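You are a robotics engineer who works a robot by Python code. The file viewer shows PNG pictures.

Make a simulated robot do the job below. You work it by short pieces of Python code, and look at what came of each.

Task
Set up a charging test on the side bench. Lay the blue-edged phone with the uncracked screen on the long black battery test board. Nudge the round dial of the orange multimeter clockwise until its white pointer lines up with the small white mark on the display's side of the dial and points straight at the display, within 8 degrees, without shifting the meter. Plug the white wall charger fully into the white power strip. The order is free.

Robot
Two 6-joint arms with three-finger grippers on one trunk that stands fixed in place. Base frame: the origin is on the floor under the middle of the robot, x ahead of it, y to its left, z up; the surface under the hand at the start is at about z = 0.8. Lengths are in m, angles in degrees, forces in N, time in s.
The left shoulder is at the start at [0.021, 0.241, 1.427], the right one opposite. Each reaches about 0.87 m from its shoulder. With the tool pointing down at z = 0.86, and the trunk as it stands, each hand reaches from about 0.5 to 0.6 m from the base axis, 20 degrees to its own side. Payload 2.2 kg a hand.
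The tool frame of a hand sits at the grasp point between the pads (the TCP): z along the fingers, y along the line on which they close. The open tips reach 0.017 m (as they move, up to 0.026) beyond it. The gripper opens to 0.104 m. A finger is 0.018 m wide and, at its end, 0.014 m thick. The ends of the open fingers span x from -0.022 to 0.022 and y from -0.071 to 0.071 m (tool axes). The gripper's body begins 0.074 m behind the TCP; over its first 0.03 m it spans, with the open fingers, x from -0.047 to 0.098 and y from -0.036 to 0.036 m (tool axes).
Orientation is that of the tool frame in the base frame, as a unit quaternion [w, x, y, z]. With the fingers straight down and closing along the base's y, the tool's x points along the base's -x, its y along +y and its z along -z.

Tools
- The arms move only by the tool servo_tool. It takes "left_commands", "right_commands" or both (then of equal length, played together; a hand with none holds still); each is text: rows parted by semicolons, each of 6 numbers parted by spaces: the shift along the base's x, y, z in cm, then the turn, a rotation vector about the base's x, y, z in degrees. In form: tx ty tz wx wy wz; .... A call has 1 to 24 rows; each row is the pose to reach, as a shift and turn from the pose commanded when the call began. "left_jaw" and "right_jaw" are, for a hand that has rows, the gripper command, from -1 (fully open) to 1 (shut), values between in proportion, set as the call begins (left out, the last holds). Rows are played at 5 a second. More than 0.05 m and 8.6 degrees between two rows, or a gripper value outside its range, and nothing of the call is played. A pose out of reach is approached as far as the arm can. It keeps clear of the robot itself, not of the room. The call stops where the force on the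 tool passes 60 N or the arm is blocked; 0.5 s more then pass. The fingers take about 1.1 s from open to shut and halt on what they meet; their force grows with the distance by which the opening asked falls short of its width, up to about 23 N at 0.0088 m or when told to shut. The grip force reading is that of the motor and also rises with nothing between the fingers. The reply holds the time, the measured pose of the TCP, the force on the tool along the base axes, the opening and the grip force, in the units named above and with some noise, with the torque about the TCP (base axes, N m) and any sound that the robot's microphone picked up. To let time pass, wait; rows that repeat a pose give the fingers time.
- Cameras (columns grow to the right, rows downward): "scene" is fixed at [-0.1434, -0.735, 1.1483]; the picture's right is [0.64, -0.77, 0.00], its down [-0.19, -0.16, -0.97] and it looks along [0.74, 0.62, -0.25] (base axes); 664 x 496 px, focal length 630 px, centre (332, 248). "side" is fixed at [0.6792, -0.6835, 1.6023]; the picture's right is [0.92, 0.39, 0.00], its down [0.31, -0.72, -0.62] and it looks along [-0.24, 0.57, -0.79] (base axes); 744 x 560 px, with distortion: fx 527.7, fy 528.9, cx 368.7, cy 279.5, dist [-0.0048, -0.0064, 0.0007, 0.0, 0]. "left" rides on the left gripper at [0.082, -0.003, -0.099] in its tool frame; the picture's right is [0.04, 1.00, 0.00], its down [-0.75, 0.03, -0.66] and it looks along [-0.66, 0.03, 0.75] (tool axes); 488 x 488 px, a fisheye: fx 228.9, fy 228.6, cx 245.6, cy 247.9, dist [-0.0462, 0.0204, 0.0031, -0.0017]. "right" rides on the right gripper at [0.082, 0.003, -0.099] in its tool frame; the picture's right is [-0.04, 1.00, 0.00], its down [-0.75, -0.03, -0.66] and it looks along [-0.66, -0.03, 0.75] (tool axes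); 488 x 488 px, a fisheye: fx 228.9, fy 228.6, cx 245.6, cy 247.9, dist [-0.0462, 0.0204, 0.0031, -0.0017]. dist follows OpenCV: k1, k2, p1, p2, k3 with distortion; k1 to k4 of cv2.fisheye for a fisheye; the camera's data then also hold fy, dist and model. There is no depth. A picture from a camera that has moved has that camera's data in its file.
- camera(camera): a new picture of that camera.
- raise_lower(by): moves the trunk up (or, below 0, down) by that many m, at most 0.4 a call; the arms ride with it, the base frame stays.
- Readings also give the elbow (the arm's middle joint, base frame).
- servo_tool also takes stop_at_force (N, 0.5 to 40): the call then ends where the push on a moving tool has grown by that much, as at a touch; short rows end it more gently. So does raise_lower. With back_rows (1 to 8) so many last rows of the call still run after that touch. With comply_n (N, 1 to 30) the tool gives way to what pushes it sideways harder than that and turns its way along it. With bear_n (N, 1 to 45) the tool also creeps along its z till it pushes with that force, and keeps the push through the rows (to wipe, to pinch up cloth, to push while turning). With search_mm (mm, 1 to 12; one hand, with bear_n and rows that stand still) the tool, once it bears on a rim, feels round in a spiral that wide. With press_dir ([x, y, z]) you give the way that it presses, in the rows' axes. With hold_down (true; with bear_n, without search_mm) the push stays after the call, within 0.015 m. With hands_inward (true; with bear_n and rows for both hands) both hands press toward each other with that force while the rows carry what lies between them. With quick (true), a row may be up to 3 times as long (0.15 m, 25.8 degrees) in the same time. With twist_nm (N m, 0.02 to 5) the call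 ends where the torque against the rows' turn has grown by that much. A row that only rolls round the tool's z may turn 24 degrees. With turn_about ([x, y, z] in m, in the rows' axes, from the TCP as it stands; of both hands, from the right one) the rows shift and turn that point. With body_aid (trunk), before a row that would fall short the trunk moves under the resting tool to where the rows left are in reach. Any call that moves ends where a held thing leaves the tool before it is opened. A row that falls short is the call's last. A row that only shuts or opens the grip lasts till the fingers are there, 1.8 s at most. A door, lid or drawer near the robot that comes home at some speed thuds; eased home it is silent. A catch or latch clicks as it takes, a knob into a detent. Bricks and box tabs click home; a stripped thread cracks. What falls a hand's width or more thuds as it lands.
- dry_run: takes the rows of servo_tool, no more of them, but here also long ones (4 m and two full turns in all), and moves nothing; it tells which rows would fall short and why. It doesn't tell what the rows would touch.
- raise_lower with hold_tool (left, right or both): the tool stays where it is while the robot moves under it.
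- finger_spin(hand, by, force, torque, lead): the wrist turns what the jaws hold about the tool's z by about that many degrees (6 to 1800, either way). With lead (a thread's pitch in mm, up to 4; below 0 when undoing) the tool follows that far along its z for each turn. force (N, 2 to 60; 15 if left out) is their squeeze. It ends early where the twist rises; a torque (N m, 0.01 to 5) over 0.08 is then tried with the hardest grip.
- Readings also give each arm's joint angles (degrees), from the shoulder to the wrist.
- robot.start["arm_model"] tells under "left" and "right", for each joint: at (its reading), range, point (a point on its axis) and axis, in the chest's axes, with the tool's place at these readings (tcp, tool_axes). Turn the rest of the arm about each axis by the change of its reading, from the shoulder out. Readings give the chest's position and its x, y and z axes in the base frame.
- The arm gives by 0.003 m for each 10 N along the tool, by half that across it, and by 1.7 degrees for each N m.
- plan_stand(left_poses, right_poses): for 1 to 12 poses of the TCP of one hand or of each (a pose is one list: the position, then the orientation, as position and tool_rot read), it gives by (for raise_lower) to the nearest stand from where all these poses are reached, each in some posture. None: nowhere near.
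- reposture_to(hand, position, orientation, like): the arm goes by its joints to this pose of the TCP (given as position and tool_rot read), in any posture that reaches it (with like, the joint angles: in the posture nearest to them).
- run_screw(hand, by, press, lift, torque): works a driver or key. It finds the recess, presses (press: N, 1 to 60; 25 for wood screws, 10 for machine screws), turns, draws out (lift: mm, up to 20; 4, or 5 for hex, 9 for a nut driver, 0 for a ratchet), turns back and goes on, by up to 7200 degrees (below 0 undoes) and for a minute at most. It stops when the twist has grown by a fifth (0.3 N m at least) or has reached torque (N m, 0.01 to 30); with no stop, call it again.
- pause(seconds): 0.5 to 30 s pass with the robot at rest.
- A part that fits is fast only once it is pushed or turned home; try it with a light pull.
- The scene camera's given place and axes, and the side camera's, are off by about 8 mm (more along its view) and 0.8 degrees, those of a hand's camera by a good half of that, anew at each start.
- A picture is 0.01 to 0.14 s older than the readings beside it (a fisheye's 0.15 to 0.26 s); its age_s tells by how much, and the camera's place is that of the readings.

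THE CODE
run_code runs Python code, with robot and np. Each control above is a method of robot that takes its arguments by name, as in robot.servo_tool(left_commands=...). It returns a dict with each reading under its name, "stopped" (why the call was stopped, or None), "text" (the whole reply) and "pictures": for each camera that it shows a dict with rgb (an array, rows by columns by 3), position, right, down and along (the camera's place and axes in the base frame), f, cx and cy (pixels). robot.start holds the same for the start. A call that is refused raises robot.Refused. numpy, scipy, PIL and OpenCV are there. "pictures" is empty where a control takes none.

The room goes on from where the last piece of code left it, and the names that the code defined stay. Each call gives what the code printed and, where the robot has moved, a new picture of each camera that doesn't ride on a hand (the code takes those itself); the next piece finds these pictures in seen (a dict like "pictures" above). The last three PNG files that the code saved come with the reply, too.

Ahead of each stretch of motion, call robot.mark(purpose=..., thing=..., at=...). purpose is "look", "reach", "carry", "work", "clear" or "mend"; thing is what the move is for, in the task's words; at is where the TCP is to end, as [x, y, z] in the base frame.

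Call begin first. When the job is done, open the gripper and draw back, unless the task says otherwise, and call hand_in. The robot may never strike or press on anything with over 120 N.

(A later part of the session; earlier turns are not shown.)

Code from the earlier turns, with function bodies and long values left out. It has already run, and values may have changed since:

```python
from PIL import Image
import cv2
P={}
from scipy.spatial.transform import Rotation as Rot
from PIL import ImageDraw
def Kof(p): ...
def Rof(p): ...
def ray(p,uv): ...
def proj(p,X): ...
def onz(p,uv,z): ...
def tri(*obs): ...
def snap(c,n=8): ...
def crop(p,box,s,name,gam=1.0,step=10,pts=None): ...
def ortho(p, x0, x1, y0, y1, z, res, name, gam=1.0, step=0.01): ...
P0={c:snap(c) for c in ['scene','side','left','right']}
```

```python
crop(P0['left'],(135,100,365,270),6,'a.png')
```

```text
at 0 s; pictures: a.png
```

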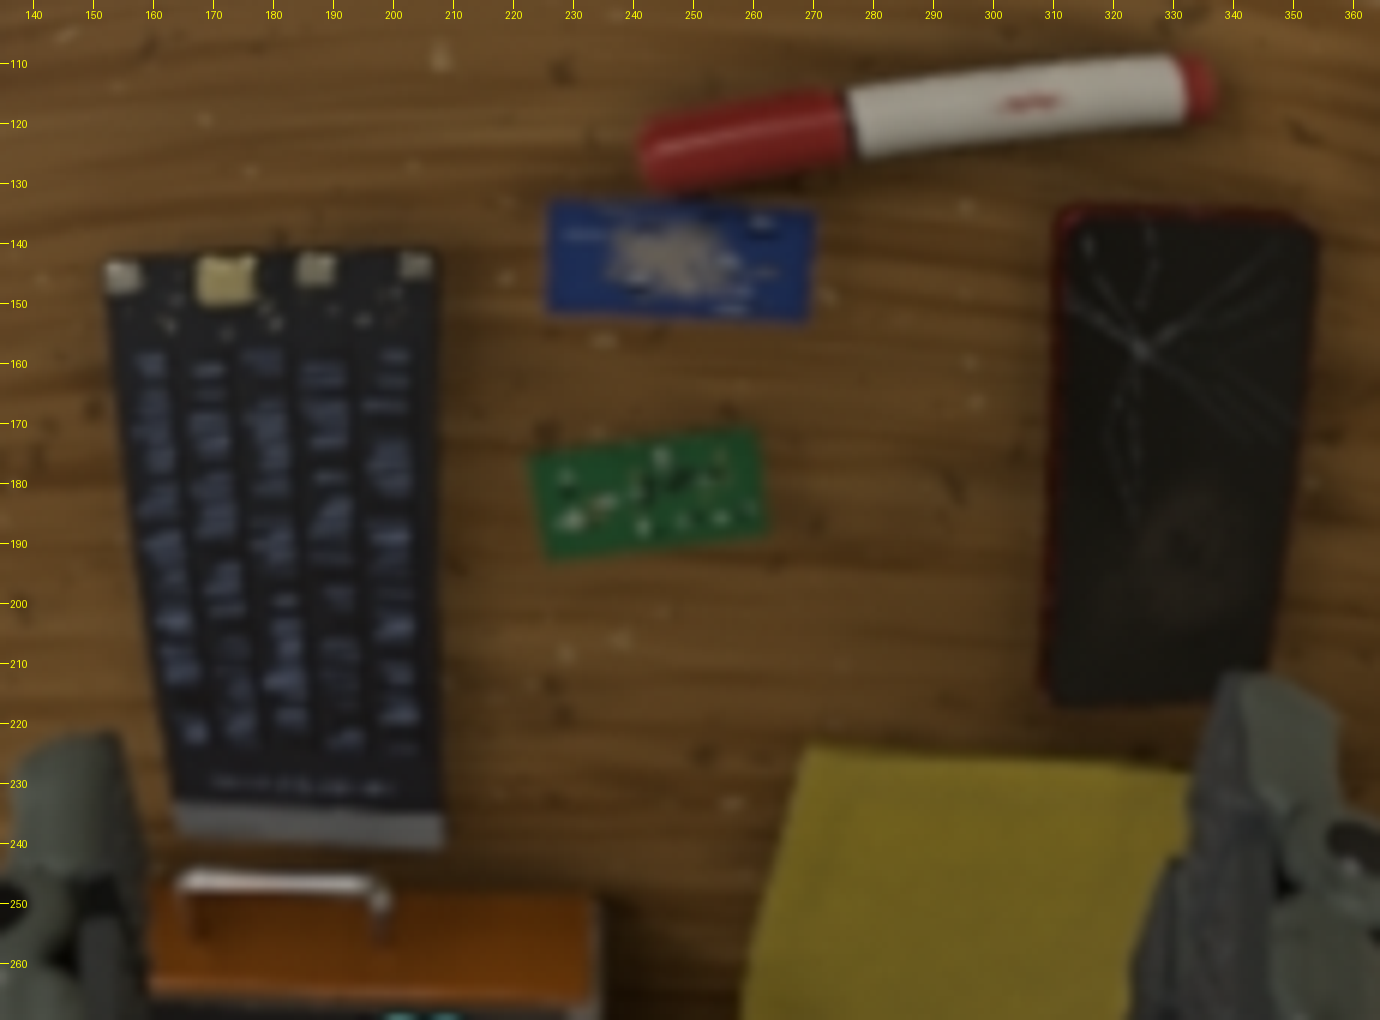

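```python
from scipy.optimize import least_squares
def C(box,s): return lambda x,y:(box[0]+x/s-.5,box[1]+y/s-.5)
sc1=C((420,290),6); sc2=C((160,250),5); r1=C((165,120),6); sd1=C((340,410),8); sd2=C((215,325),6); sd3=C((410,125),8); l1=C((135,100),6)
OBS={
'screwL':{'scene':sc1(239,531),'right':r1(843,381),'side':sd2(539,547)},
'screwR':{'scene':sc1(1190,829),'right':r1(115,411),'side':sd2(184,1227)},
'led':{'scene':sc1(1016,777),'right':r1(227,402),'side':sd2(246,1107)},
'slotL':{'scene':sc1(641,658),'right':r1(508,385),'side':sd2(386,838)},
'slotR':{'scene':sc1(715,683),'right':r1(447,387),'side':sd2(357,893)},
'chNL':{'scene':sc1(812,430),'right':r1(596,791),'side':sd1(262,645)},
'chFL':{'scene':sc1(889,370),'right':r1(595,889),'side':sd1(485,738)},
'chFR':{'scene':sc1(1123,432),'right':r1(433,894),'side':sd1(380,1030)},
'chNR':{'scene':sc1(1052,500),'right':r1(428,795),'side':sd1(153,928)},
'dispNL':{'scene':sc1(609,141),'right':r1(866,1028),'side':sd1(1040,358)},
'dispFL':{'scene':sc1(634,124),'right':r1(856,1073),'side':sd1(1177,416)},
'dispFR':{'scene':sc1(868,176),'right':r1(701,1085),'side':sd1(1086,723)},
'dispNR':{'scene':sc1(825,205),'right':r1(706,1040),'side':sd1(943,661)},
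'ptr':{'scene':sc1(591,171),'right':r1(838,972),'side':sd1(753,339)},
'redplug':{'scene':sc1(646,262),'side':sd1(472,410)},
'faceNL':{'scene':sc1(371,264),'right':r1(943,821),'side':sd1(527,117)},
'faceNR':{'scene':sc1(686,341),'right':r1(709,829),'side':sd1(381,473)},
'phNL':{'scene':sc2(811,686),'right':r1(1339,93),'side':sd2(514,58)},
'phNR':{'scene':sc2(1036,772),'right':r1(1113,55),'side':sd2(402,248)},
'phFR':{'scene':sc2(1373,567),'right':r1(1040,550),'side':sd2(882,433)},
'phFL':{'scene':sc2(1160,503),'side':sd2(978,231)},
'rcNL':{'scene':sc2(1060,590),'right':r1(1250,357),'side':sd2(744,190)},
'rcFL':{'scene':sc2(1094,571),'right':r1(1240,409),'side':sd2(791,207)},
'rcFR':{'scene':sc2(1217,612),'right':r1(1120,403),'side':sd2(731,324)},
'rcNR':{'scene':sc2(1184,632),'right':r1(1129,351),'side':sd2(684,305)},
'spot1':{'scene':sc1(838,1065),'right':r1(253,159),'side':sd2(99,1024)},
'bdNR':{'scene':sc2(222,273),'left':l1(103,258),'side':sd3(151,730)},
'bdNL':{'scene':sc2(76,221),'left':l1(439,249),'side':sd3(260,520)},
'bdFR':{'scene':sc2(612,152),'left':l1(177,835),'side':sd3(838,945)},
'bdFL':{'scene':sc2(462,112),'left':l1(444,850),'side':sd3(921,722)},
'gold':{'scene':sc2(170,239),'left':l1(226,281),'side':sd3(214,641)},
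'grNR':{'scene':sc2(158,183),'left':l1(527,455),'side':sd3(477,540)},
'grFR':{'scene':sc2(218,159),'left':l1(547,563),'side':sd3(590,552)},
'grNL':{'scene':sc2(50,158),'left':l1(757,425),'side':sd3(498,392)},
'blFR':{'scene':sc2(68,202),'left':l1(545,311),'side':sd3(345,486)},
}
del OBS['dispNL']['scene']
def adj(p,d):
    q=dict(p); R=Rot.from_rotvec(d[3:]).as_matrix(); q['position']=p['position']+d[:3]
    for k in ['right','down','along']: q[k]=R@p[k]
    return q
names=list(OBS); cams=['scene','side','left','right']
X0=[]
for n in names:
    X,e=tri(*[(P0[c],uv) for c,uv in OBS[n].items()]); X0.append(X)
def res(v):
    Q={c:adj(P0[c],v[6*i:6*i+6]) for i,c in enumerate(cams)}; X=v[24:].reshape(-1,3); r=[]
    for i,c in enumerate(cams):
        s=1 if i<2 else .55
        r+=list(v[6*i:6*i+3]/(.005*s))+list(v[6*i+3:6*i+6]/np.radians(.5*s))
    for n,x in zip(names,X):
        for c,uv in OBS[n].items(): r+=list((proj(Q[c],x)[0]-uv)/.5)
    D=dict(zip(names,X))
    for g in [['screwL','screwR','led','slotL','slotR'],['phNL','phNR','phFR','phFL'],['bdNR','bdNL','bdFR','bdFL']]:
        z=np.array([D[k][2] for k in g]); r+=list((z-z.mean())/.0005)
    r.append((D['grNR'][2]-0.0015-D['spot1'][2])/.001)
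    return np.array(r)
S=least_squares(res,np.r_[np.zeros(24),np.ravel(X0)],loss='soft_l1',x_scale=.01)
v=S.x; DC={c:v[6*i:6*i+6] for i,c in enumerate(cams)}
Q0={c:adj(P0[c],DC[c]) for c in cams}; W=dict(zip(names,v[24:].reshape(-1,3)))
for c in cams: print(c,DC[c][:3],np.degrees(DC[c][3:]))
for n in names: print(n,W[n],{c:np.round(proj(Q0[c],W[n])[0]-uv,1).tolist() for c,uv in OBS[n].items()})
```

```text
scene [-0.0054 -0.0003  0.0057] [ 0.5473 -0.1875  0.1421]
side [ 0.002   0.0011 -0.    ] [-0.0789 -0.1883 -0.4039]
left [-0.0022 -0.0008 -0.0001] [-0.0808  0.1571  0.0951]
right [ 0.004   0.0006 -0.0011] [ 0.1194  0.0535 -0.484 ]
screwL [ 0.4628 -0.4113  0.8318] {'scene': [0.1, 0.1], 'right': [0.1, -0.0], 'side': [0.0, -0.1]}
screwR [ 0.4623 -0.5871  0.8319] {'scene': [-0.0, 0.1], 'right': [0.1, 0.0], 'side': [0.0, 0.1]}
led [ 0.4623 -0.5591  0.8317] {'scene': [0.1, -0.1], 'right': [-0.1, -0.2], 'side': [0.1, -0.0]}
slotL [ 0.4626 -0.4923  0.8318] {'scene': [-0.3, -0.1], 'right': [-0.3, -0.1], 'side': [0.1, 0.1]}
slotR [ 0.4623 -0.5064  0.8317] {'scene': [-0.0, -0.2], 'right': [-0.2, -0.1], 'side': [0.1, -0.0]}
chNL [ 0.6006 -0.4709  0.8225] {'scene': [-0.1, 0.1], 'right': [-0.2, 0.2], 'side': [-0.0, -0.1]}
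chFL [ 0.6431 -0.471   0.8223] {'scene': [-0.6, -0.0], 'right': [-0.2, 0.2], 'side': [-0.1, 0.3]}
chFR [ 0.643  -0.5216  0.8219] {'scene': [0.2, 0.0], 'right': [0.5, 0.1], 'side': [-0.1, 0.0]}
chNR [ 0.601 -0.521  0.821] {'scene': [0.3, 0.2], 'right': [0.0, 0.1], 'side': [0.0, -0.4]}
dispNL [ 0.7144 -0.3707  0.8298] {'right': [0.3, 0.1], 'side': [-0.1, 0.2]}
dispFL [ 0.7405 -0.3708  0.8304] {'scene': [0.4, 0.1], 'right': [0.1, -0.2], 'side': [0.1, -0.3]}
dispFR [ 0.7397 -0.4303  0.831 ] {'scene': [-0.1, -0.3], 'right': [0.1, -0.5], 'side': [0.0, 0.2]}
dispNR [ 0.7135 -0.4298  0.8307] {'scene': [0.0, -0.2], 'right': [0.4, -0.2], 'side': [-0.0, 0.2]}
ptr [ 0.6645 -0.392   0.8439] {'scene': [0.2, 0.2], 'right': [-0.2, 0.0], 'side': [0.1, -0.6]}
redplug [ 0.622  -0.4239  0.8422] {'scene': [0.1, 0.0], 'side': [0.0, -0.1]}
faceNL [ 0.6111 -0.363   0.83  ] {'scene': [-0.0, -0.1], 'right': [-0.4, -0.2], 'side': [0.1, -0.2]}
faceNR [ 0.6101 -0.4376  0.831 ] {'scene': [-0.9, -0.0], 'right': [-0.4, 0.2], 'side': [-0.0, 0.3]}
phNL [ 0.3802 -0.2704  0.8079] {'scene': [0.0, 0.1], 'right': [0.1, 0.2], 'side': [-0.1, -0.1]}
phNR [ 0.38   -0.3391  0.808 ] {'scene': [0.1, 0.2], 'right': [0.7, 0.3], 'side': [-0.3, 0.2]}
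phFR [ 0.5271 -0.3389  0.8079] {'scene': [-0.1, 0.1], 'right': [0.4, 0.3], 'side': [-0.2, 0.5]}
phFL [ 0.5277 -0.2706  0.8078] {'scene': [0.1, -0.1], 'side': [-0.1, -0.1]}
rcNL [ 0.4613 -0.285   0.8089] {'scene': [-0.2, 0.1], 'right': [-0.3, 0.5], 'side': [-0.2, -0.1]}
rcFL [ 0.4765 -0.2849  0.8093] {'scene': [-0.1, -0.2], 'right': [-0.3, -0.1], 'side': [0.1, 0.0]}
rcFR [ 0.4762 -0.3244  0.8092] {'scene': [0.2, -0.1], 'right': [-0.0, -0.5], 'side': [0.2, -0.2]}
rcNR [ 0.4613 -0.3242  0.8089] {'scene': [0.1, 0.0], 'right': [-0.0, -0.0], 'side': [0.0, -0.1]}
spot1 [ 0.4103 -0.5511  0.7994] {'scene': [0.1, -0.0], 'right': [0.1, -0.2], 'side': [0.1, 0.0]}
bdNR [0.4946 0.0985 0.8041] {'scene': [-0.3, -0.1], 'left': [-0.3, 0.3], 'side': [-0.0, -0.2]}
bdNL [0.4971 0.1854 0.8044] {'scene': [-0.6, -0.1], 'left': [-0.1, 0.2], 'side': [0.1, 0.3]}
bdFR [0.68   0.0927 0.8045] {'scene': [-0.0, 0.4], 'left': [0.1, 0.1], 'side': [-0.0, 0.0]}
bdFL [0.6824 0.1795 0.8046] {'scene': [0.1, 0.3], 'left': [0.1, -0.1], 'side': [0.0, 0.0]}
gold [0.501  0.133  0.8076] {'scene': [0.4, -0.2], 'left': [0.1, -0.7], 'side': [0.2, -0.0]}
grNR [0.5533 0.2066 0.8008] {'scene': [0.9, 0.0], 'left': [0.1, -0.2], 'side': [-0.1, -0.3]}
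grFR [0.5842 0.2117 0.8023] {'scene': [0.1, -0.1], 'left': [0.0, -0.2], 'side': [0.1, -0.0]}
grNL [0.5428 0.2643 0.8024] {'scene': [-0.5, -0.1], 'left': [-0.1, 0.2], 'side': [-0.0, 0.4]}
blFR [0.5137 0.2111 0.8022] {'scene': [0.1, -0.0], 'left': [0.0, 0.0], 'side': [-0.1, -0.0]}
at 0 s; pictures: none, as the robot has not moved
```

```python
AM=robot.start['arm_model']
CH0=np.array(robot.start['chest position']); CA=np.array(robot.start['chest axes']).T
def fk(side,q,dz=0,allp=False):
    m=AM[side]; R=np.eye(3); t=np.zeros(3); pts=[]
    for i in range(7):
        p=np.array(m['point'][i]); pts.append(R@p+t)
        a=np.array(m['axis'][i])
        if not a.any(): continue
        Ri=Rot.from_rotvec(a/np.linalg.norm(a)*np.radians(q[i]-m['at'][i])).as_matrix()
        t=t+R@(p-Ri@p); R=R@Ri
    o=CH0+[0,0,dz]
    P=o+CA@(R@np.array(m['tcp'])+t); RR=CA@R@np.array(m['tool_axes']).T
    if allp: return P,RR,np.array([o+CA@p for p in pts])
    return P,RR
print(fk('right',AM['right']['at']),fk('left',AM['left']['at']))
def q2R(q): return Rot.from_quat([q[1],q[2],q[3],q[0]]).as_matrix()
def R2q(R):
    q=Rot.from_matrix(R).as_quat(); return [float(q[3]),float(q[0]),float(q[1]),float(q[2])]
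def Rx(a): return Rot.from_euler('x',a,degrees=True).as_matrix()
def Ry(a): return Rot.from_euler('y',a,degrees=True).as_matrix()
def Rz(a): return Rot.from_euler('z',a,degrees=True).as_matrix()
RD=np.diag([-1.,1,-1])
def pose(p,R): return [float(x) for x in p]+R2q(R)
def ps(*L,side='right'):
    r=robot.plan_stand(**{side+'_poses':[pose(p,R) for p,R in L]}); return r['text']
for x in [.53,.54,.55,.56,.57,.58]:
    for t in [0,5]:
        print('board',x,t,ps(([x,.137,.83],Ry(-t)@RD)))
for t in [0,3,6,10]:
    print('chg',t,ps(([.622,-.498,.826],Ry(-t)@Rz(90)@RD)))
for t in [0,5,10,15,20]:
    print('dial',t,ps(([.672,-.40,.857],Ry(-t)@RD)))
ortho(Q0['side'],.55,.78,-.58,-.33,.8305,.0002,'a.png')
ortho(Q0['side'],.63,.72,-.445,-.355,.8435,.0001,'b.png',gam=.5)
```

```text
(array([ 0.4031, -0.4932,  1.0297]), array([[-1.    , -0.0005, -0.0002],
       [-0.0005,  1.    , -0.0004],
       [ 0.0002, -0.0004, -1.    ]])) (array([0.5007, 0.2415, 1.029 ]), array([[-1.    , -0.    ,  0.0012],
       [ 0.    ,  1.    ,  0.    ],
       [-0.0012,  0.    , -1.    ]]))
board 0.53 0 by: None
board 0.53 5 by: None
board 0.54 0 by: None
board 0.54 5 by: None
board 0.55 0 by: None
board 0.55 5 by: None
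board 0.56 0 by: None
board 0.56 5 by: None
board 0.57 0 by: None
board 0.57 5 by: None
board 0.58 0 by: None
board 0.58 5 by: None
chg 0 by: None
chg 3 by: -0.3
chg 6 by: -0.3
chg 10 by: -0.5
dial 0 by: None
dial 5 by: -0.3
dial 10 by: -0.3
dial 15 by: -0.4
dial 20 by: -0.4
at 0 s; pictures: scene, side, a.png, b.png
```

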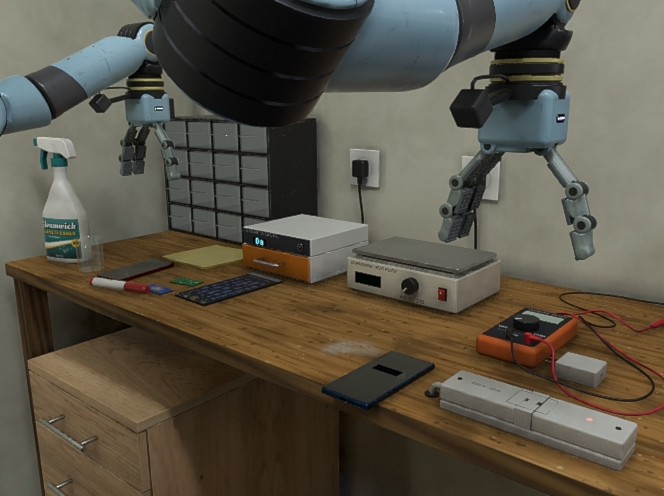

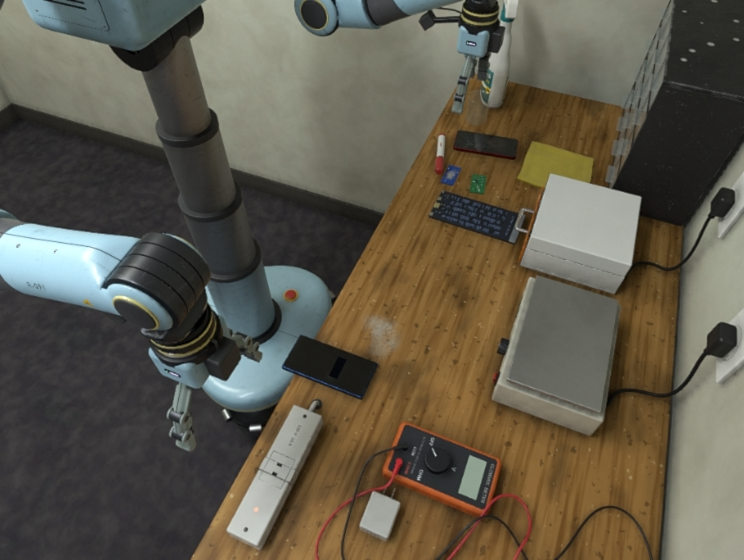

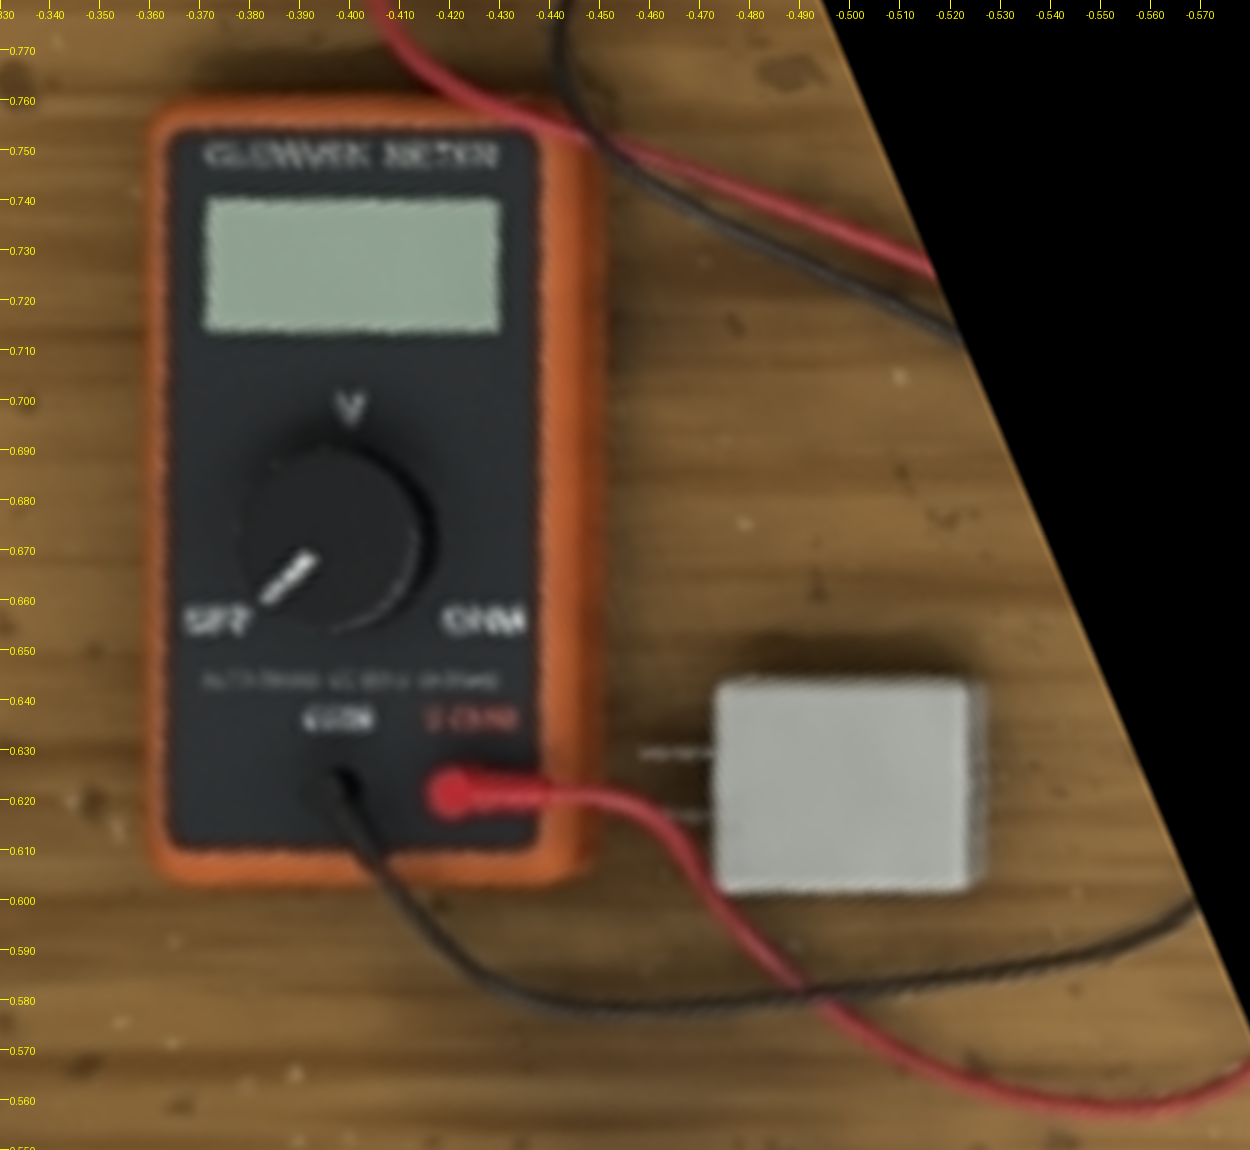

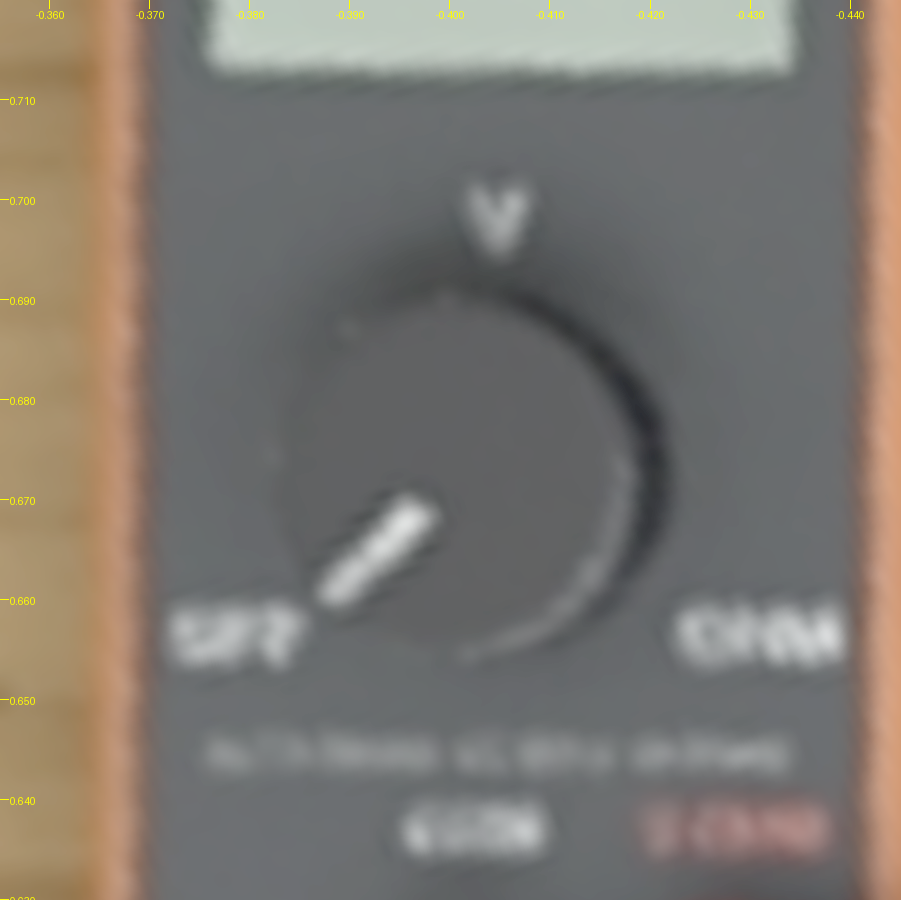

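```python
IDX=[0,1,3,4,5,6]
def ik(side,P,R,dz,q0):
    def f(x):
        q=np.zeros(7);q[IDX]=x; p,r=fk(side,q,dz)
        return np.r_[(p-P)*100,Rot.from_matrix(r@R.T).as_rotvec()*30]
    lo=np.full(6,-400.);hi=np.full(6,400.);lo[2]=11
    x0=np.clip(np.array(q0,float)[IDX],lo+3,hi-1)
    s=least_squares(f,x0,bounds=(lo,hi)); q=np.zeros(7);q[IDX]=s.x
    return q,np.linalg.norm(s.fun)
qr=np.array(AM['right']['at']); ql=np.array(AM['left']['at'])
for dz in [0,-.1,-.12,-.15]:
    print('dz',dz)
    for n,s,p in [('pick','right',[.454,-.305,.826]),('pickup','right',[.454,-.305,.88]),('board','left',[.588,.139,.831])]+[('relay%.2f'%x,'right',[x,0,.826]) for x in [.46,.48,.52,.54,.56,.58]]:
        q,e=ik(s,np.array(p),RD,dz,ql); print('  ',n,np.round(q,1),round(e,2))
for y in [-.04,-.03,-.02,-.01,0,.01]:
    print(y,[ (x,ps(([x,y,.826],RD))) for x in [.46,.48,.50,.54,.56,.58]])
```

```text
dz 0
   pick [ 16.3   7.4   0.   66.4   7.2 -82.6  -3. ] 0.0
   pickup [ 14.9   8.4   0.   78.    8.1 -92.8  -1.7] 0.0
   board [ 50.3  -8.5   0.   11.   -6.2 -59.1   9.5] 2.59
   relay0.46 [ 25.6 -24.    0.   44.3 -22.6 -73.1  17.7] 0.0
   relay0.48 [ 32.  -22.8   0.   34.6 -20.5 -69.8  19.9] 0.0
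   relay0.52 [ 46.4 -20.9   0.   11.  -16.5 -59.   23.7] 1.25
   relay0.54 [ 47.3 -20.3   0.   11.  -15.6 -58.5  22.9] 2.54
   relay0.56 [ 48.1 -19.8   0.   11.  -14.9 -57.9  22.2] 3.85
   relay0.58 [ 48.9 -19.4   0.   11.  -14.1 -57.3  21.5] 5.18
dz -0.1
   pick [  15.1    9.3    0.    85.9    9.2 -100.9   -0.7] 0.0
   pickup [  16.7   10.4    0.    93.5   10.6 -109.9    0.7] 0.0
   board [ 44.7  -9.7   0.   38.9  -6.9 -83.8   7.6] 0.0
   relay0.46 [ 20.  -29.8   0.   69.1 -27.9 -91.4  10.2] 0.0
   relay0.48 [ 24.4 -28.    0.   63.4 -25.4 -90.4  12.2] 0.0
   relay0.52 [ 34.3 -24.9   0.   49.4 -20.4 -86.4  15.9] 0.0
   relay0.54 [ 40.4 -23.4   0.   39.9 -17.8 -82.9  17.9] 0.0
   relay0.56 [ 49.1 -22.    0.   25.  -14.7 -76.5  20.4] 0.0
   relay0.58 [ 57.  -21.    0.   11.  -12.  -69.1  22. ] 0.95
dz -0.12
   pick [  15.5    9.7    0.    88.9    9.7 -104.3   -0.2] 0.0
   pickup [  17.6   10.8    0.    95.8   11.3 -113.2    1.2] 0.0
   board [ 43.6 -10.    0.   44.4  -7.2 -88.3   7.1] 0.0
   relay0.46 [ 19.8 -31.    0.   72.4 -29.1 -94.4   9. ] 0.0
   relay0.48 [ 24.2 -29.1   0.   67.  -26.4 -93.6  11. ] 0.0
   relay0.52 [ 33.6 -25.7   0.   53.8 -21.2 -90.1  14.8] 0.0
   relay0.54 [ 39.1 -24.2   0.   45.4 -18.6 -87.1  16.8] 0.0
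   relay0.56 [ 46.  -22.7   0.   34.  -15.8 -82.5  18.9] 0.0
   relay0.58 [ 58.8 -21.3   0.   11.  -11.5 -71.5  22. ] 0.25
dz -0.15
   pick [  16.5   10.4    0.    93.    10.5 -109.3    0.6] 0.0
   pickup [  19.4   11.4    0.    99.    12.2 -118.     2. ] 0.0
   board [ 43.  -10.4   0.   50.9  -7.6 -94.2   6.6] 0.0
   relay0.46 [ 20.  -32.8   0.   76.9 -31.  -98.7   7.1] 0.0
   relay0.48 [ 24.3 -30.7   0.   71.6 -28.1 -98.1   9.3] 0.0
   relay0.52 [ 33.3 -27.    0.   59.4 -22.4 -95.2  13.4] 0.0
   relay0.54 [ 38.3 -25.3   0.   51.8 -19.7 -92.7  15.3] 0.0
   relay0.56 [ 44.1 -23.8   0.   42.6 -16.9 -89.1  17.3] 0.0
   relay0.58 [ 52.  -22.3   0.   29.1 -13.7 -83.2  19.5] 0.0
-0.04 [(0.46, 'by: None'), (0.48, 'by: None'), (0.5, 'by: None'), (0.54, 'by: None'), (0.56, 'by: None'), (0.58, 'by: None')]
-0.03 [(0.46, 'by: None'), (0.48, 'by: None'), (0.5, 'by: None'), (0.54, 'by: None'), (0.56, 'by: None'), (0.58, 'by: None')]
-0.02 [(0.46, 'by: None'), (0.48, 'by: None'), (0.5, 'by: None'), (0.54, 'by: None'), (0.56, 'by: None'), (0.58, 'by: None')]
-0.01 [(0.46, 'by: None'), (0.48, 'by: None'), (0.5, 'by: None'), (0.54, 'by: None'), (0.56, 'by: None'), (0.58, 'by: None')]
0 [(0.46, 'by: None'), (0.48, 'by: None'), (0.5, 'by: None'), (0.54, 'by: None'), (0.56, 'by: None'), (0.58, 'by: None')]
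0.01 [(0.46, 'by: None'), (0.48, 'by: None'), (0.5, 'by: None'), (0.54, 'by: None'), (0.56, 'by: None'), (0.58, 'by: None')]
at 0 s; pictures: scene, side
```

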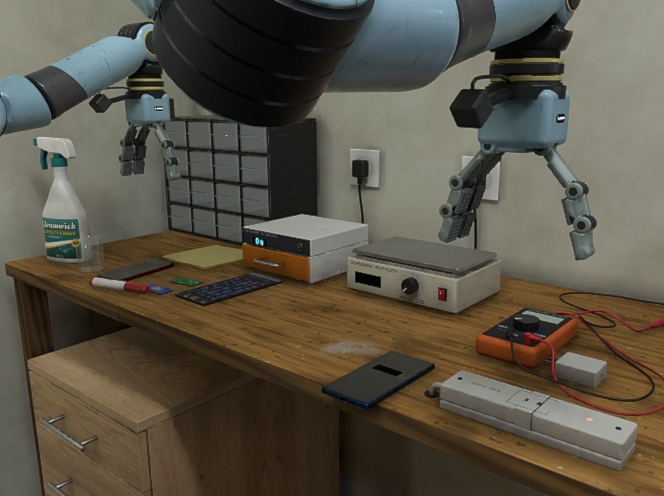

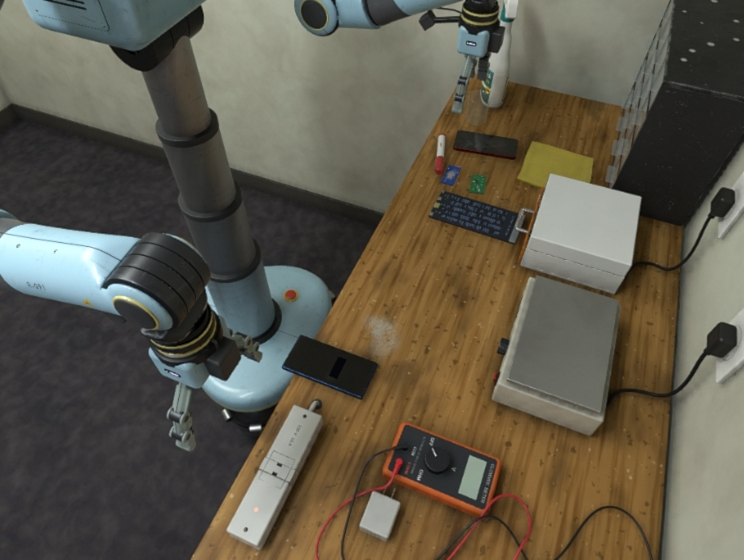

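```python
ST=robot.start
CMD={s:(np.array(ST[s+'_position']),q2R(ST[s+'_tool_rot'])) for s in ['left','right']}
def rows_of(side,L,base=None):
    p0,R0=base or CMD[side]
    return '; '.join(' '.join('%.3f'%v for v in np.r_[(np.array(p)-p0)*100,np.degrees(Rot.from_matrix(R@R0.T).as_rotvec())]) for p,R in L)
def dry(side,L):
    try: return robot.dry_run(**{side+'_commands':rows_of(side,L)})['text']
    except robot.Refused as e: return 'REF '+str(e)
for y in [-.14,-.12,-.10,-.08,-.06,-.04,0]:
    for x in [.48,.50]:
        print(x,y,dry('right',[([.454,-.305,.86],RD),([x,y,.826],RD)]))
for y in [.12,.08,.04,0]:
    print('L',y,dry('left',[([.49,y,.826],RD)]))
```

```text
0.48 -0.14 right hand would fall short: row 2 (row 2: the arm would meet the robot's body; short by 0.014 m and 0.0 degrees; the last pose is in reach with the trunk moved by 0.05 m; with body_aid the robot looks for a place from which the rows are in reach)
0.5 -0.14 every row is in reach
0.48 -0.12 right hand would fall short: row 2 (row 2: the arm would meet the robot's body; short by 0.038 m and 0.0 degrees; the last pose is in reach with the trunk moved by 0.05 m; with body_aid the robot looks for a place from which the rows are in reach)
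0.5 -0.12 right hand would fall short: row 2 (row 2: the arm would meet the robot's body; short by 0.014 m and 0.0 degrees; the last pose is in reach with the trunk moved by 0.05 m; with body_aid the robot looks for a place from which the rows are in reach)
0.48 -0.1 right hand would fall short: row 2 (row 2: the arm would meet the robot's body; short by 0.062 m and 0.0 degrees; no clear posture reaches the last pose from here; it does with the tool turned by [15.0, 0.0, 0.0] degrees about the base axes; with body_aid the robot looks for a place from which the rows are in reach)
0.5 -0.1 right hand would fall short: row 2 (row 2: the arm would meet the robot's body; short by 0.047 m and 0.0 degrees; no clear posture reaches the last pose from here; it does with the tool turned by [21.0, -21.0, 0.0] degrees about the base axes; with body_aid the robot looks for a place from which the rows are in reach)
0.48 -0.08 right hand would fall short: row 2 (row 2: the arm would meet the robot's body; short by 0.084 m and 0.0 degrees; no clear posture reaches the last pose from here; with body_aid the robot looks for a place from which the rows are in reach)
0.5 -0.08 right hand would fall short: row 2 (row 2: the arm would meet the robot's body; short by 0.07 m and 0.0 degrees; no clear posture reaches the last pose from here; with body_aid the robot looks for a place from which the rows are in reach)
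0.48 -0.06 right hand would fall short: row 2 (row 2: the arm would meet the robot's body; short by 0.104 m and 0.0 degrees; no clear posture reaches the last pose from here; with body_aid the robot looks for a place from which the rows are in reach)
0.5 -0.06 right hand would fall short: row 2 (row 2: the arm would meet the robot's body; short by 0.096 m and 0.0 degrees; no clear posture reaches the last pose from here; with body_aid the robot looks for a place from which the rows are in reach)
0.48 -0.04 right hand would fall short: row 2 (row 2: the arm would meet the robot's body; short by 0.128 m and 0.0 degrees; no clear posture reaches the last pose from here; with body_aid the robot looks for a place from which the rows are in reach)
0.5 -0.04 right hand would fall short: row 2 (row 2: the arm would meet the robot's body; short by 0.12 m and 0.0 degrees; no clear posture reaches the last pose from here; with body_aid the robot looks for a place from which the rows are in reach)
0.48 0 right hand would fall short: row 2 (row 2: the arm would meet the robot's body; short by 0.169 m and 0.0 degrees; no clear posture reaches the last pose from here; with body_aid the robot looks for a place from which the rows are in reach)
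0.5 0 right hand would fall short: row 2 (row 2: the arm would meet the robot's body; short by 0.163 m and 0.0 degrees; no clear posture reaches the last pose from here; with body_aid the robot looks for a place from which the rows are in reach)
L 0.12 left hand would fall short: row 1 (row 1: the arm would meet the robot's body; short by 0.077 m and 0.0 degrees; the last pose is in reach with the trunk moved by 0.05 m; with body_aid the robot looks for a place from which the rows are in reach)
L 0.08 left hand would fall short: row 1 (row 1: the arm would meet the robot's body; short by 0.138 m and 0.0 degrees; no clear posture reaches the last pose from here; with body_aid the robot looks for a place from which the rows are in reach)
L 0.04 left hand would fall short: row 1 (row 1: the arm would meet the robot's body; short by 0.181 m and 0.0 degrees; no clear posture reaches the last pose from here; with body_aid the robot looks for a place from which the rows are in reach)
L 0 left hand would fall short: row 1 (row 1: the arm would meet the robot's body; short by 0.221 m and 0.0 degrees; no clear posture reaches the last pose from here; with body_aid the robot looks for a place from which the rows are in reach)
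at 0 s; pictures: scene, side
```

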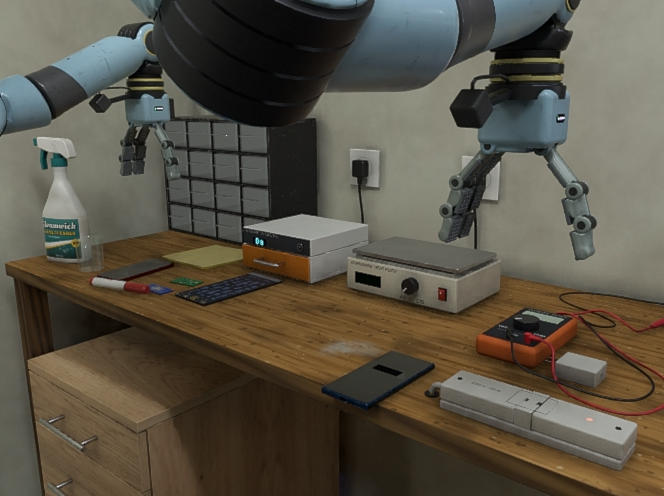

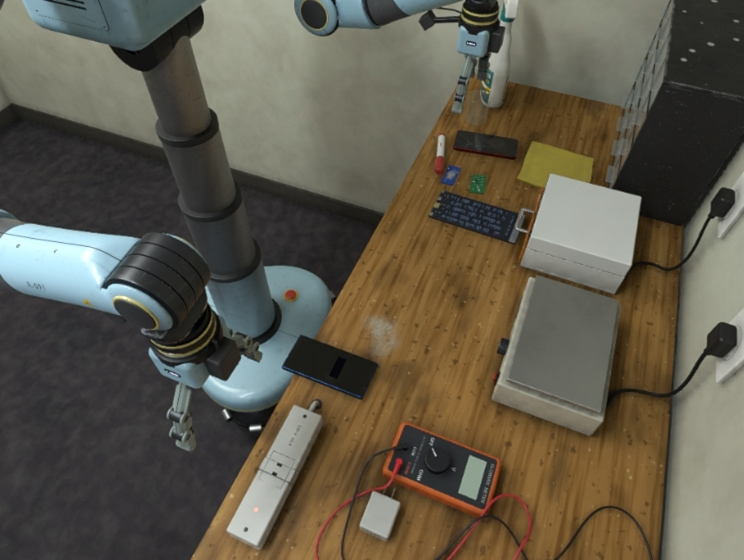

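```python
import time
t=time.time()
for y in [-.14,-.12,-.11,-.10,-.08,-.06]:
    print(y,[ (x,ps(([x,y,.826],RD))[4:]) for x in [.42,.46,.50,.54,.58,.62,.64]],round(time.time()-t))
print('left board',ps(([.588,.139,.831],RD),side='left'))
```

```text
-0.14 [(0.42, 'None'), (0.46, 'None'), (0.5, '0.0'), (0.54, '-0.1'), (0.58, '-0.2'), (0.62, '-0.3'), (0.64, '-0.3')] 0
-0.12 [(0.42, 'None'), (0.46, 'None'), (0.5, 'None'), (0.54, 'None'), (0.58, '-0.2'), (0.62, '-0.3'), (0.64, '-0.3')] 1
-0.11 [(0.42, 'None'), (0.46, 'None'), (0.5, 'None'), (0.54, 'None'), (0.58, '-0.2'), (0.62, '-0.3'), (0.64, '-0.3')] 1
-0.1 [(0.42, 'None'), (0.46, 'None'), (0.5, 'None'), (0.54, 'None'), (0.58, 'None'), (0.62, '-0.3'), (0.64, '-0.3')] 2
-0.08 [(0.42, 'None'), (0.46, 'None'), (0.5, 'None'), (0.54, 'None'), (0.58, 'None'), (0.62, '-0.3'), (0.64, '-0.3')] 2
-0.06 [(0.42, 'None'), (0.46, 'None'), (0.5, 'None'), (0.54, 'None'), (0.58, 'None'), (0.62, 'None'), (0.64, '-0.3')] 3
left board by: -0.2
at 0 s; pictures: scene, side
```

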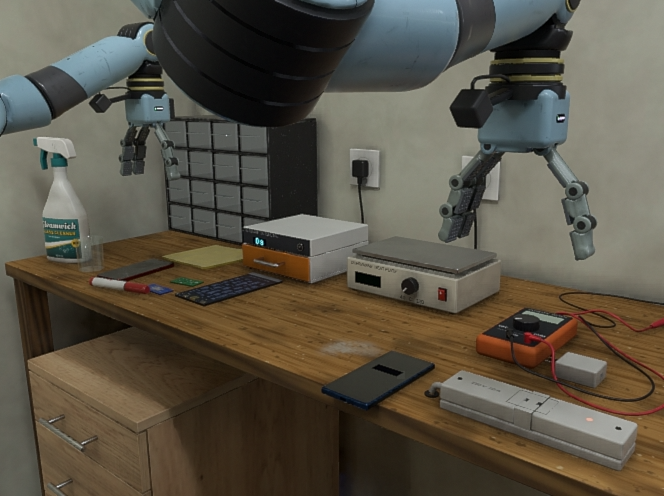

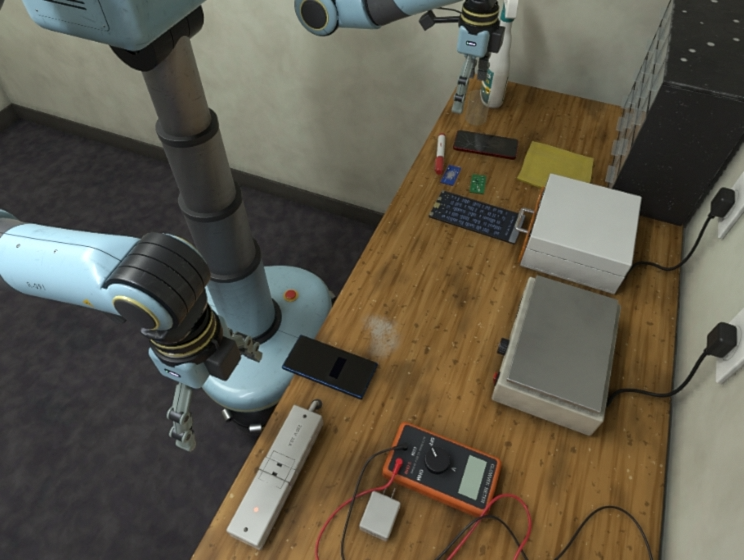

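```python
def ok(side,L): return dry(side,L).startswith('every row')
LIM={}
for j1 in [0,15,30,40,50,60,70,80,90,100]:
    lo,hi=-23,8
    j4=max(30,90-j1)
    qa=np.array([j1,8,0,j4,0,-60,0.])
    for it in range(6):
        m=(lo+hi)/2; qb=qa.copy(); qb[1]=m
        L=[fk('right',qa+(qb-qa)*s) for s in [0,.5,1]]
        if ok('right',L): hi=m
        else: lo=m
    LIM[j1]=hi; qb[1]=lo-1
    print(j1,hi,dry('right',[fk('right',qa+(qb-qa)*s) for s in [0,.5,1]])[:150])
for j4 in [30,25,20,15,11]:
    qa=np.array([80,8,0,j4,0,-60,0.]); p,R,pts=fk('right',qa,allp=True)
    print(j4,np.linalg.norm(pts[5]-pts[1]),dry('right',[(p,R)])[:150])
```

```text
0 -8.953125 right hand would fall short: row 3 (row 3: the arm would meet the robot's body; short by 0.014 m and 1.0 degrees; the last pose is in reach with the t
15 -8.46875 right hand would fall short: row 3 (row 3: the arm would meet the robot's body; short by 0.018 m and 2.0 degrees; the last pose is in reach with the t
30 -11.859375 right hand would fall short: row 3 (row 3: the arm would meet the robot's body; short by 0.021 m and 2.0 degrees; the last pose is in reach with the t
40 -14.765625 right hand would fall short: row 3 (row 3: the arm would meet the robot's body; short by 0.025 m and 2.0 degrees; the last pose is in reach with the t
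50 -16.703125 right hand would fall short: row 3 (row 3: the arm would meet the robot's body; short by 0.021 m and 2.0 degrees; the last pose is in reach with the t
60 -18.640625 right hand would fall short: row 3 (row 3: the arm would meet the robot's body; short by 0.022 m and 2.0 degrees; no clear posture reaches the last po
70 -20.09375 right hand would fall short: row 3 (row 3: the arm would meet the robot's body; short by 0.023 m and 2.0 degrees; no clear posture reaches the last po
80 -20.578125 right hand would fall short: row 3 (row 3: the arm would meet the robot's body; short by 0.022 m and 2.0 degrees; no clear posture reaches the last po
90 -21.0625 right hand would fall short: row 3 (row 3: the arm would meet the robot's body; short by 0.02 m and 2.0 degrees; no clear posture reaches the last pos
100 -20.578125 right hand would fall short: row 3 (row 3: the arm would meet the robot's body; short by 0.019 m and 1.0 degrees; no clear posture reaches the last po
30 0.6533366092459215 every row is in reach
25 0.6575895324722619 every row is in reach
20 0.6605927227497459 every row is in reach
15 0.6623404358067777 every row is in reach
11 0.6628323355165384 every row is in reach
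at 0 s; pictures: scene, side
```

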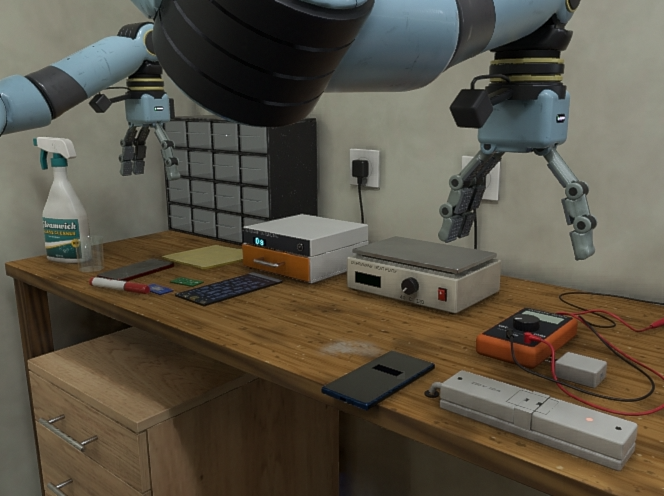

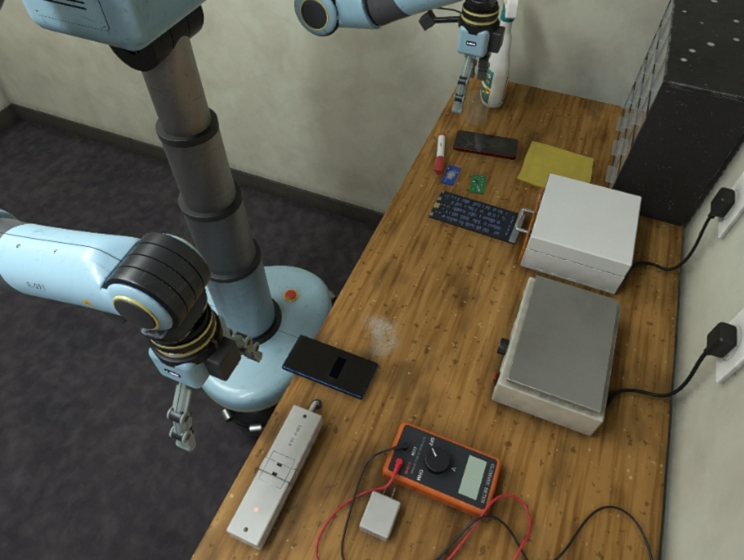

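```python
crop(P0['scene'],(425,60,610,275),5,'a.png')
ortho(Q0['side'],.36,.80,-.38,.26,.80,.0005,'b.png',step=.02)
crop(P0['right'],(105,185,410,385),5,'c.png',gam=.7)
print('handle R',tri((Q0['scene'],sc2(583,77)),(Q0['side'],sd3(850,822)),(Q0['left'],l1(183,880))))
print('handle L',tri((Q0['scene'],sc2(474,51)),(Q0['side'],sd3(903,675)),(Q0['left'],l1(380,887))))
print('box base',onz(Q0['scene'],[sc2(750,166)],.8),'plate base',onz(Q0['scene'],[sc2(940,186),sc1(215,137)],.805))
print('box top',tri((Q0['scene'],(309,240.5)),(Q0['side'],sd3(972,890))))
print('knob',tri((Q0['scene'],sc2(1245,182)),(Q0['side'],(500,346))))
for dz in [-.14,-.15,-.16]:
  for n,p,R in [('pick',[.417,-.305,.826],Ry(-4)@RD),('pre',[.417,-.305,.855],Ry(-4)@RD)]+[('rel',[x,-.038,.826],Rz(90)@Ry(-4)@RD) for x in [.59,.595,.60,.605]]:
    q,e=ik('right',np.array(p),R,dz,ql); print(dz,n,p,np.round(q,1),round(e,2),'lim',np.interp(q[0],list(LIM),list(LIM.values())).round(1))
```

```text
handle R (array([0.6739, 0.1038, 0.8345]), [0.0018, 0.0012, 0.0013])
handle L (array([0.6745, 0.1639, 0.8336]), [0.0014, 0.0006, 0.0012])
box base [[0.7128 0.0506 0.8   ]] plate base [[ 0.7263 -0.0325  0.805 ]
 [ 0.7279 -0.2578  0.805 ]]
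box top (array([0.7047, 0.0426, 0.886 ]), [0.0003, 0.0003])
knob (array([ 0.7106, -0.1774,  0.8384]), [0.0004, 0.0004])
-0.14 pick [0.417, -0.305, 0.826] [   7.6   12.2    0.   102.7   12.7 -105.8    2.8] 0.0 lim -8.7
-0.14 pre [0.417, -0.305, 0.855] [   9.    13.1    0.   106.2   13.9 -110.6    3.9] 0.0 lim -8.7
-0.14 rel [0.59, -0.038, 0.826] [ 49.6 -17.5   0.   33.6  -7.4 -83.5 -75.8] 0.0 lim -16.6
-0.14 rel [0.595, -0.038, 0.826] [ 51.9 -17.2   0.   29.5  -6.8 -81.6 -75.5] 0.0 lim -17.1
-0.14 rel [0.6, -0.038, 0.826] [ 54.8 -16.9   0.   24.1  -5.9 -79.  -75. ] 0.0 lim -17.6
-0.14 rel [0.605, -0.038, 0.826] [ 60.4 -16.6   0.   13.3  -4.5 -73.6 -74.4] 0.0 lim -18.7
-0.15 pick [0.417, -0.305, 0.826] [   8.    12.5    0.   103.9   13.1 -107.4    3.1] 0.0 lim -8.7
-0.15 pre [0.417, -0.305, 0.855] [   9.6   13.4    0.   107.4   14.4 -112.3    4.3] 0.0 lim -8.6
-0.15 rel [0.59, -0.038, 0.826] [ 48.9 -17.8   0.   36.7  -7.7 -85.9 -76.1] 0.0 lim -16.5
-0.15 rel [0.595, -0.038, 0.826] [ 50.9 -17.5   0.   33.1  -7.1 -84.2 -75.7] 0.0 lim -16.9
-0.15 rel [0.6, -0.038, 0.826] [ 53.3 -17.2   0.   28.8  -6.4 -82.2 -75.4] 0.0 lim -17.3
-0.15 rel [0.605, -0.038, 0.826] [ 56.4 -16.9   0.   23.   -5.5 -79.4 -74.9] 0.0 lim -17.9
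-0.16 pick [0.417, -0.305, 0.826] [   8.5   12.8    0.   105.2   13.5 -109.1    3.5] 0.0 lim -8.7
-0.16 pre [0.417, -0.305, 0.855] [  10.2   13.7    0.   108.4   14.9 -113.9    4.7] 0.0 lim -8.6
-0.16 rel [0.59, -0.038, 0.826] [ 48.4 -18.    0.   39.4  -8.  -88.1 -76.3] 0.0 lim -16.4
-0.16 rel [0.595, -0.038, 0.826] [ 50.3 -17.7   0.   36.1  -7.4 -86.6 -75.9] 0.0 lim -16.8
-0.16 rel [0.6, -0.038, 0.826] [ 52.3 -17.4   0.   32.3  -6.7 -84.8 -75.6] 0.0 lim -17.2
-0.16 rel [0.605, -0.038, 0.826] [ 54.8 -17.1   0.   27.8  -6.  -82.7 -75.3] 0.0 lim -17.6
at 0 s; pictures: a.png, b.png, c.png
```

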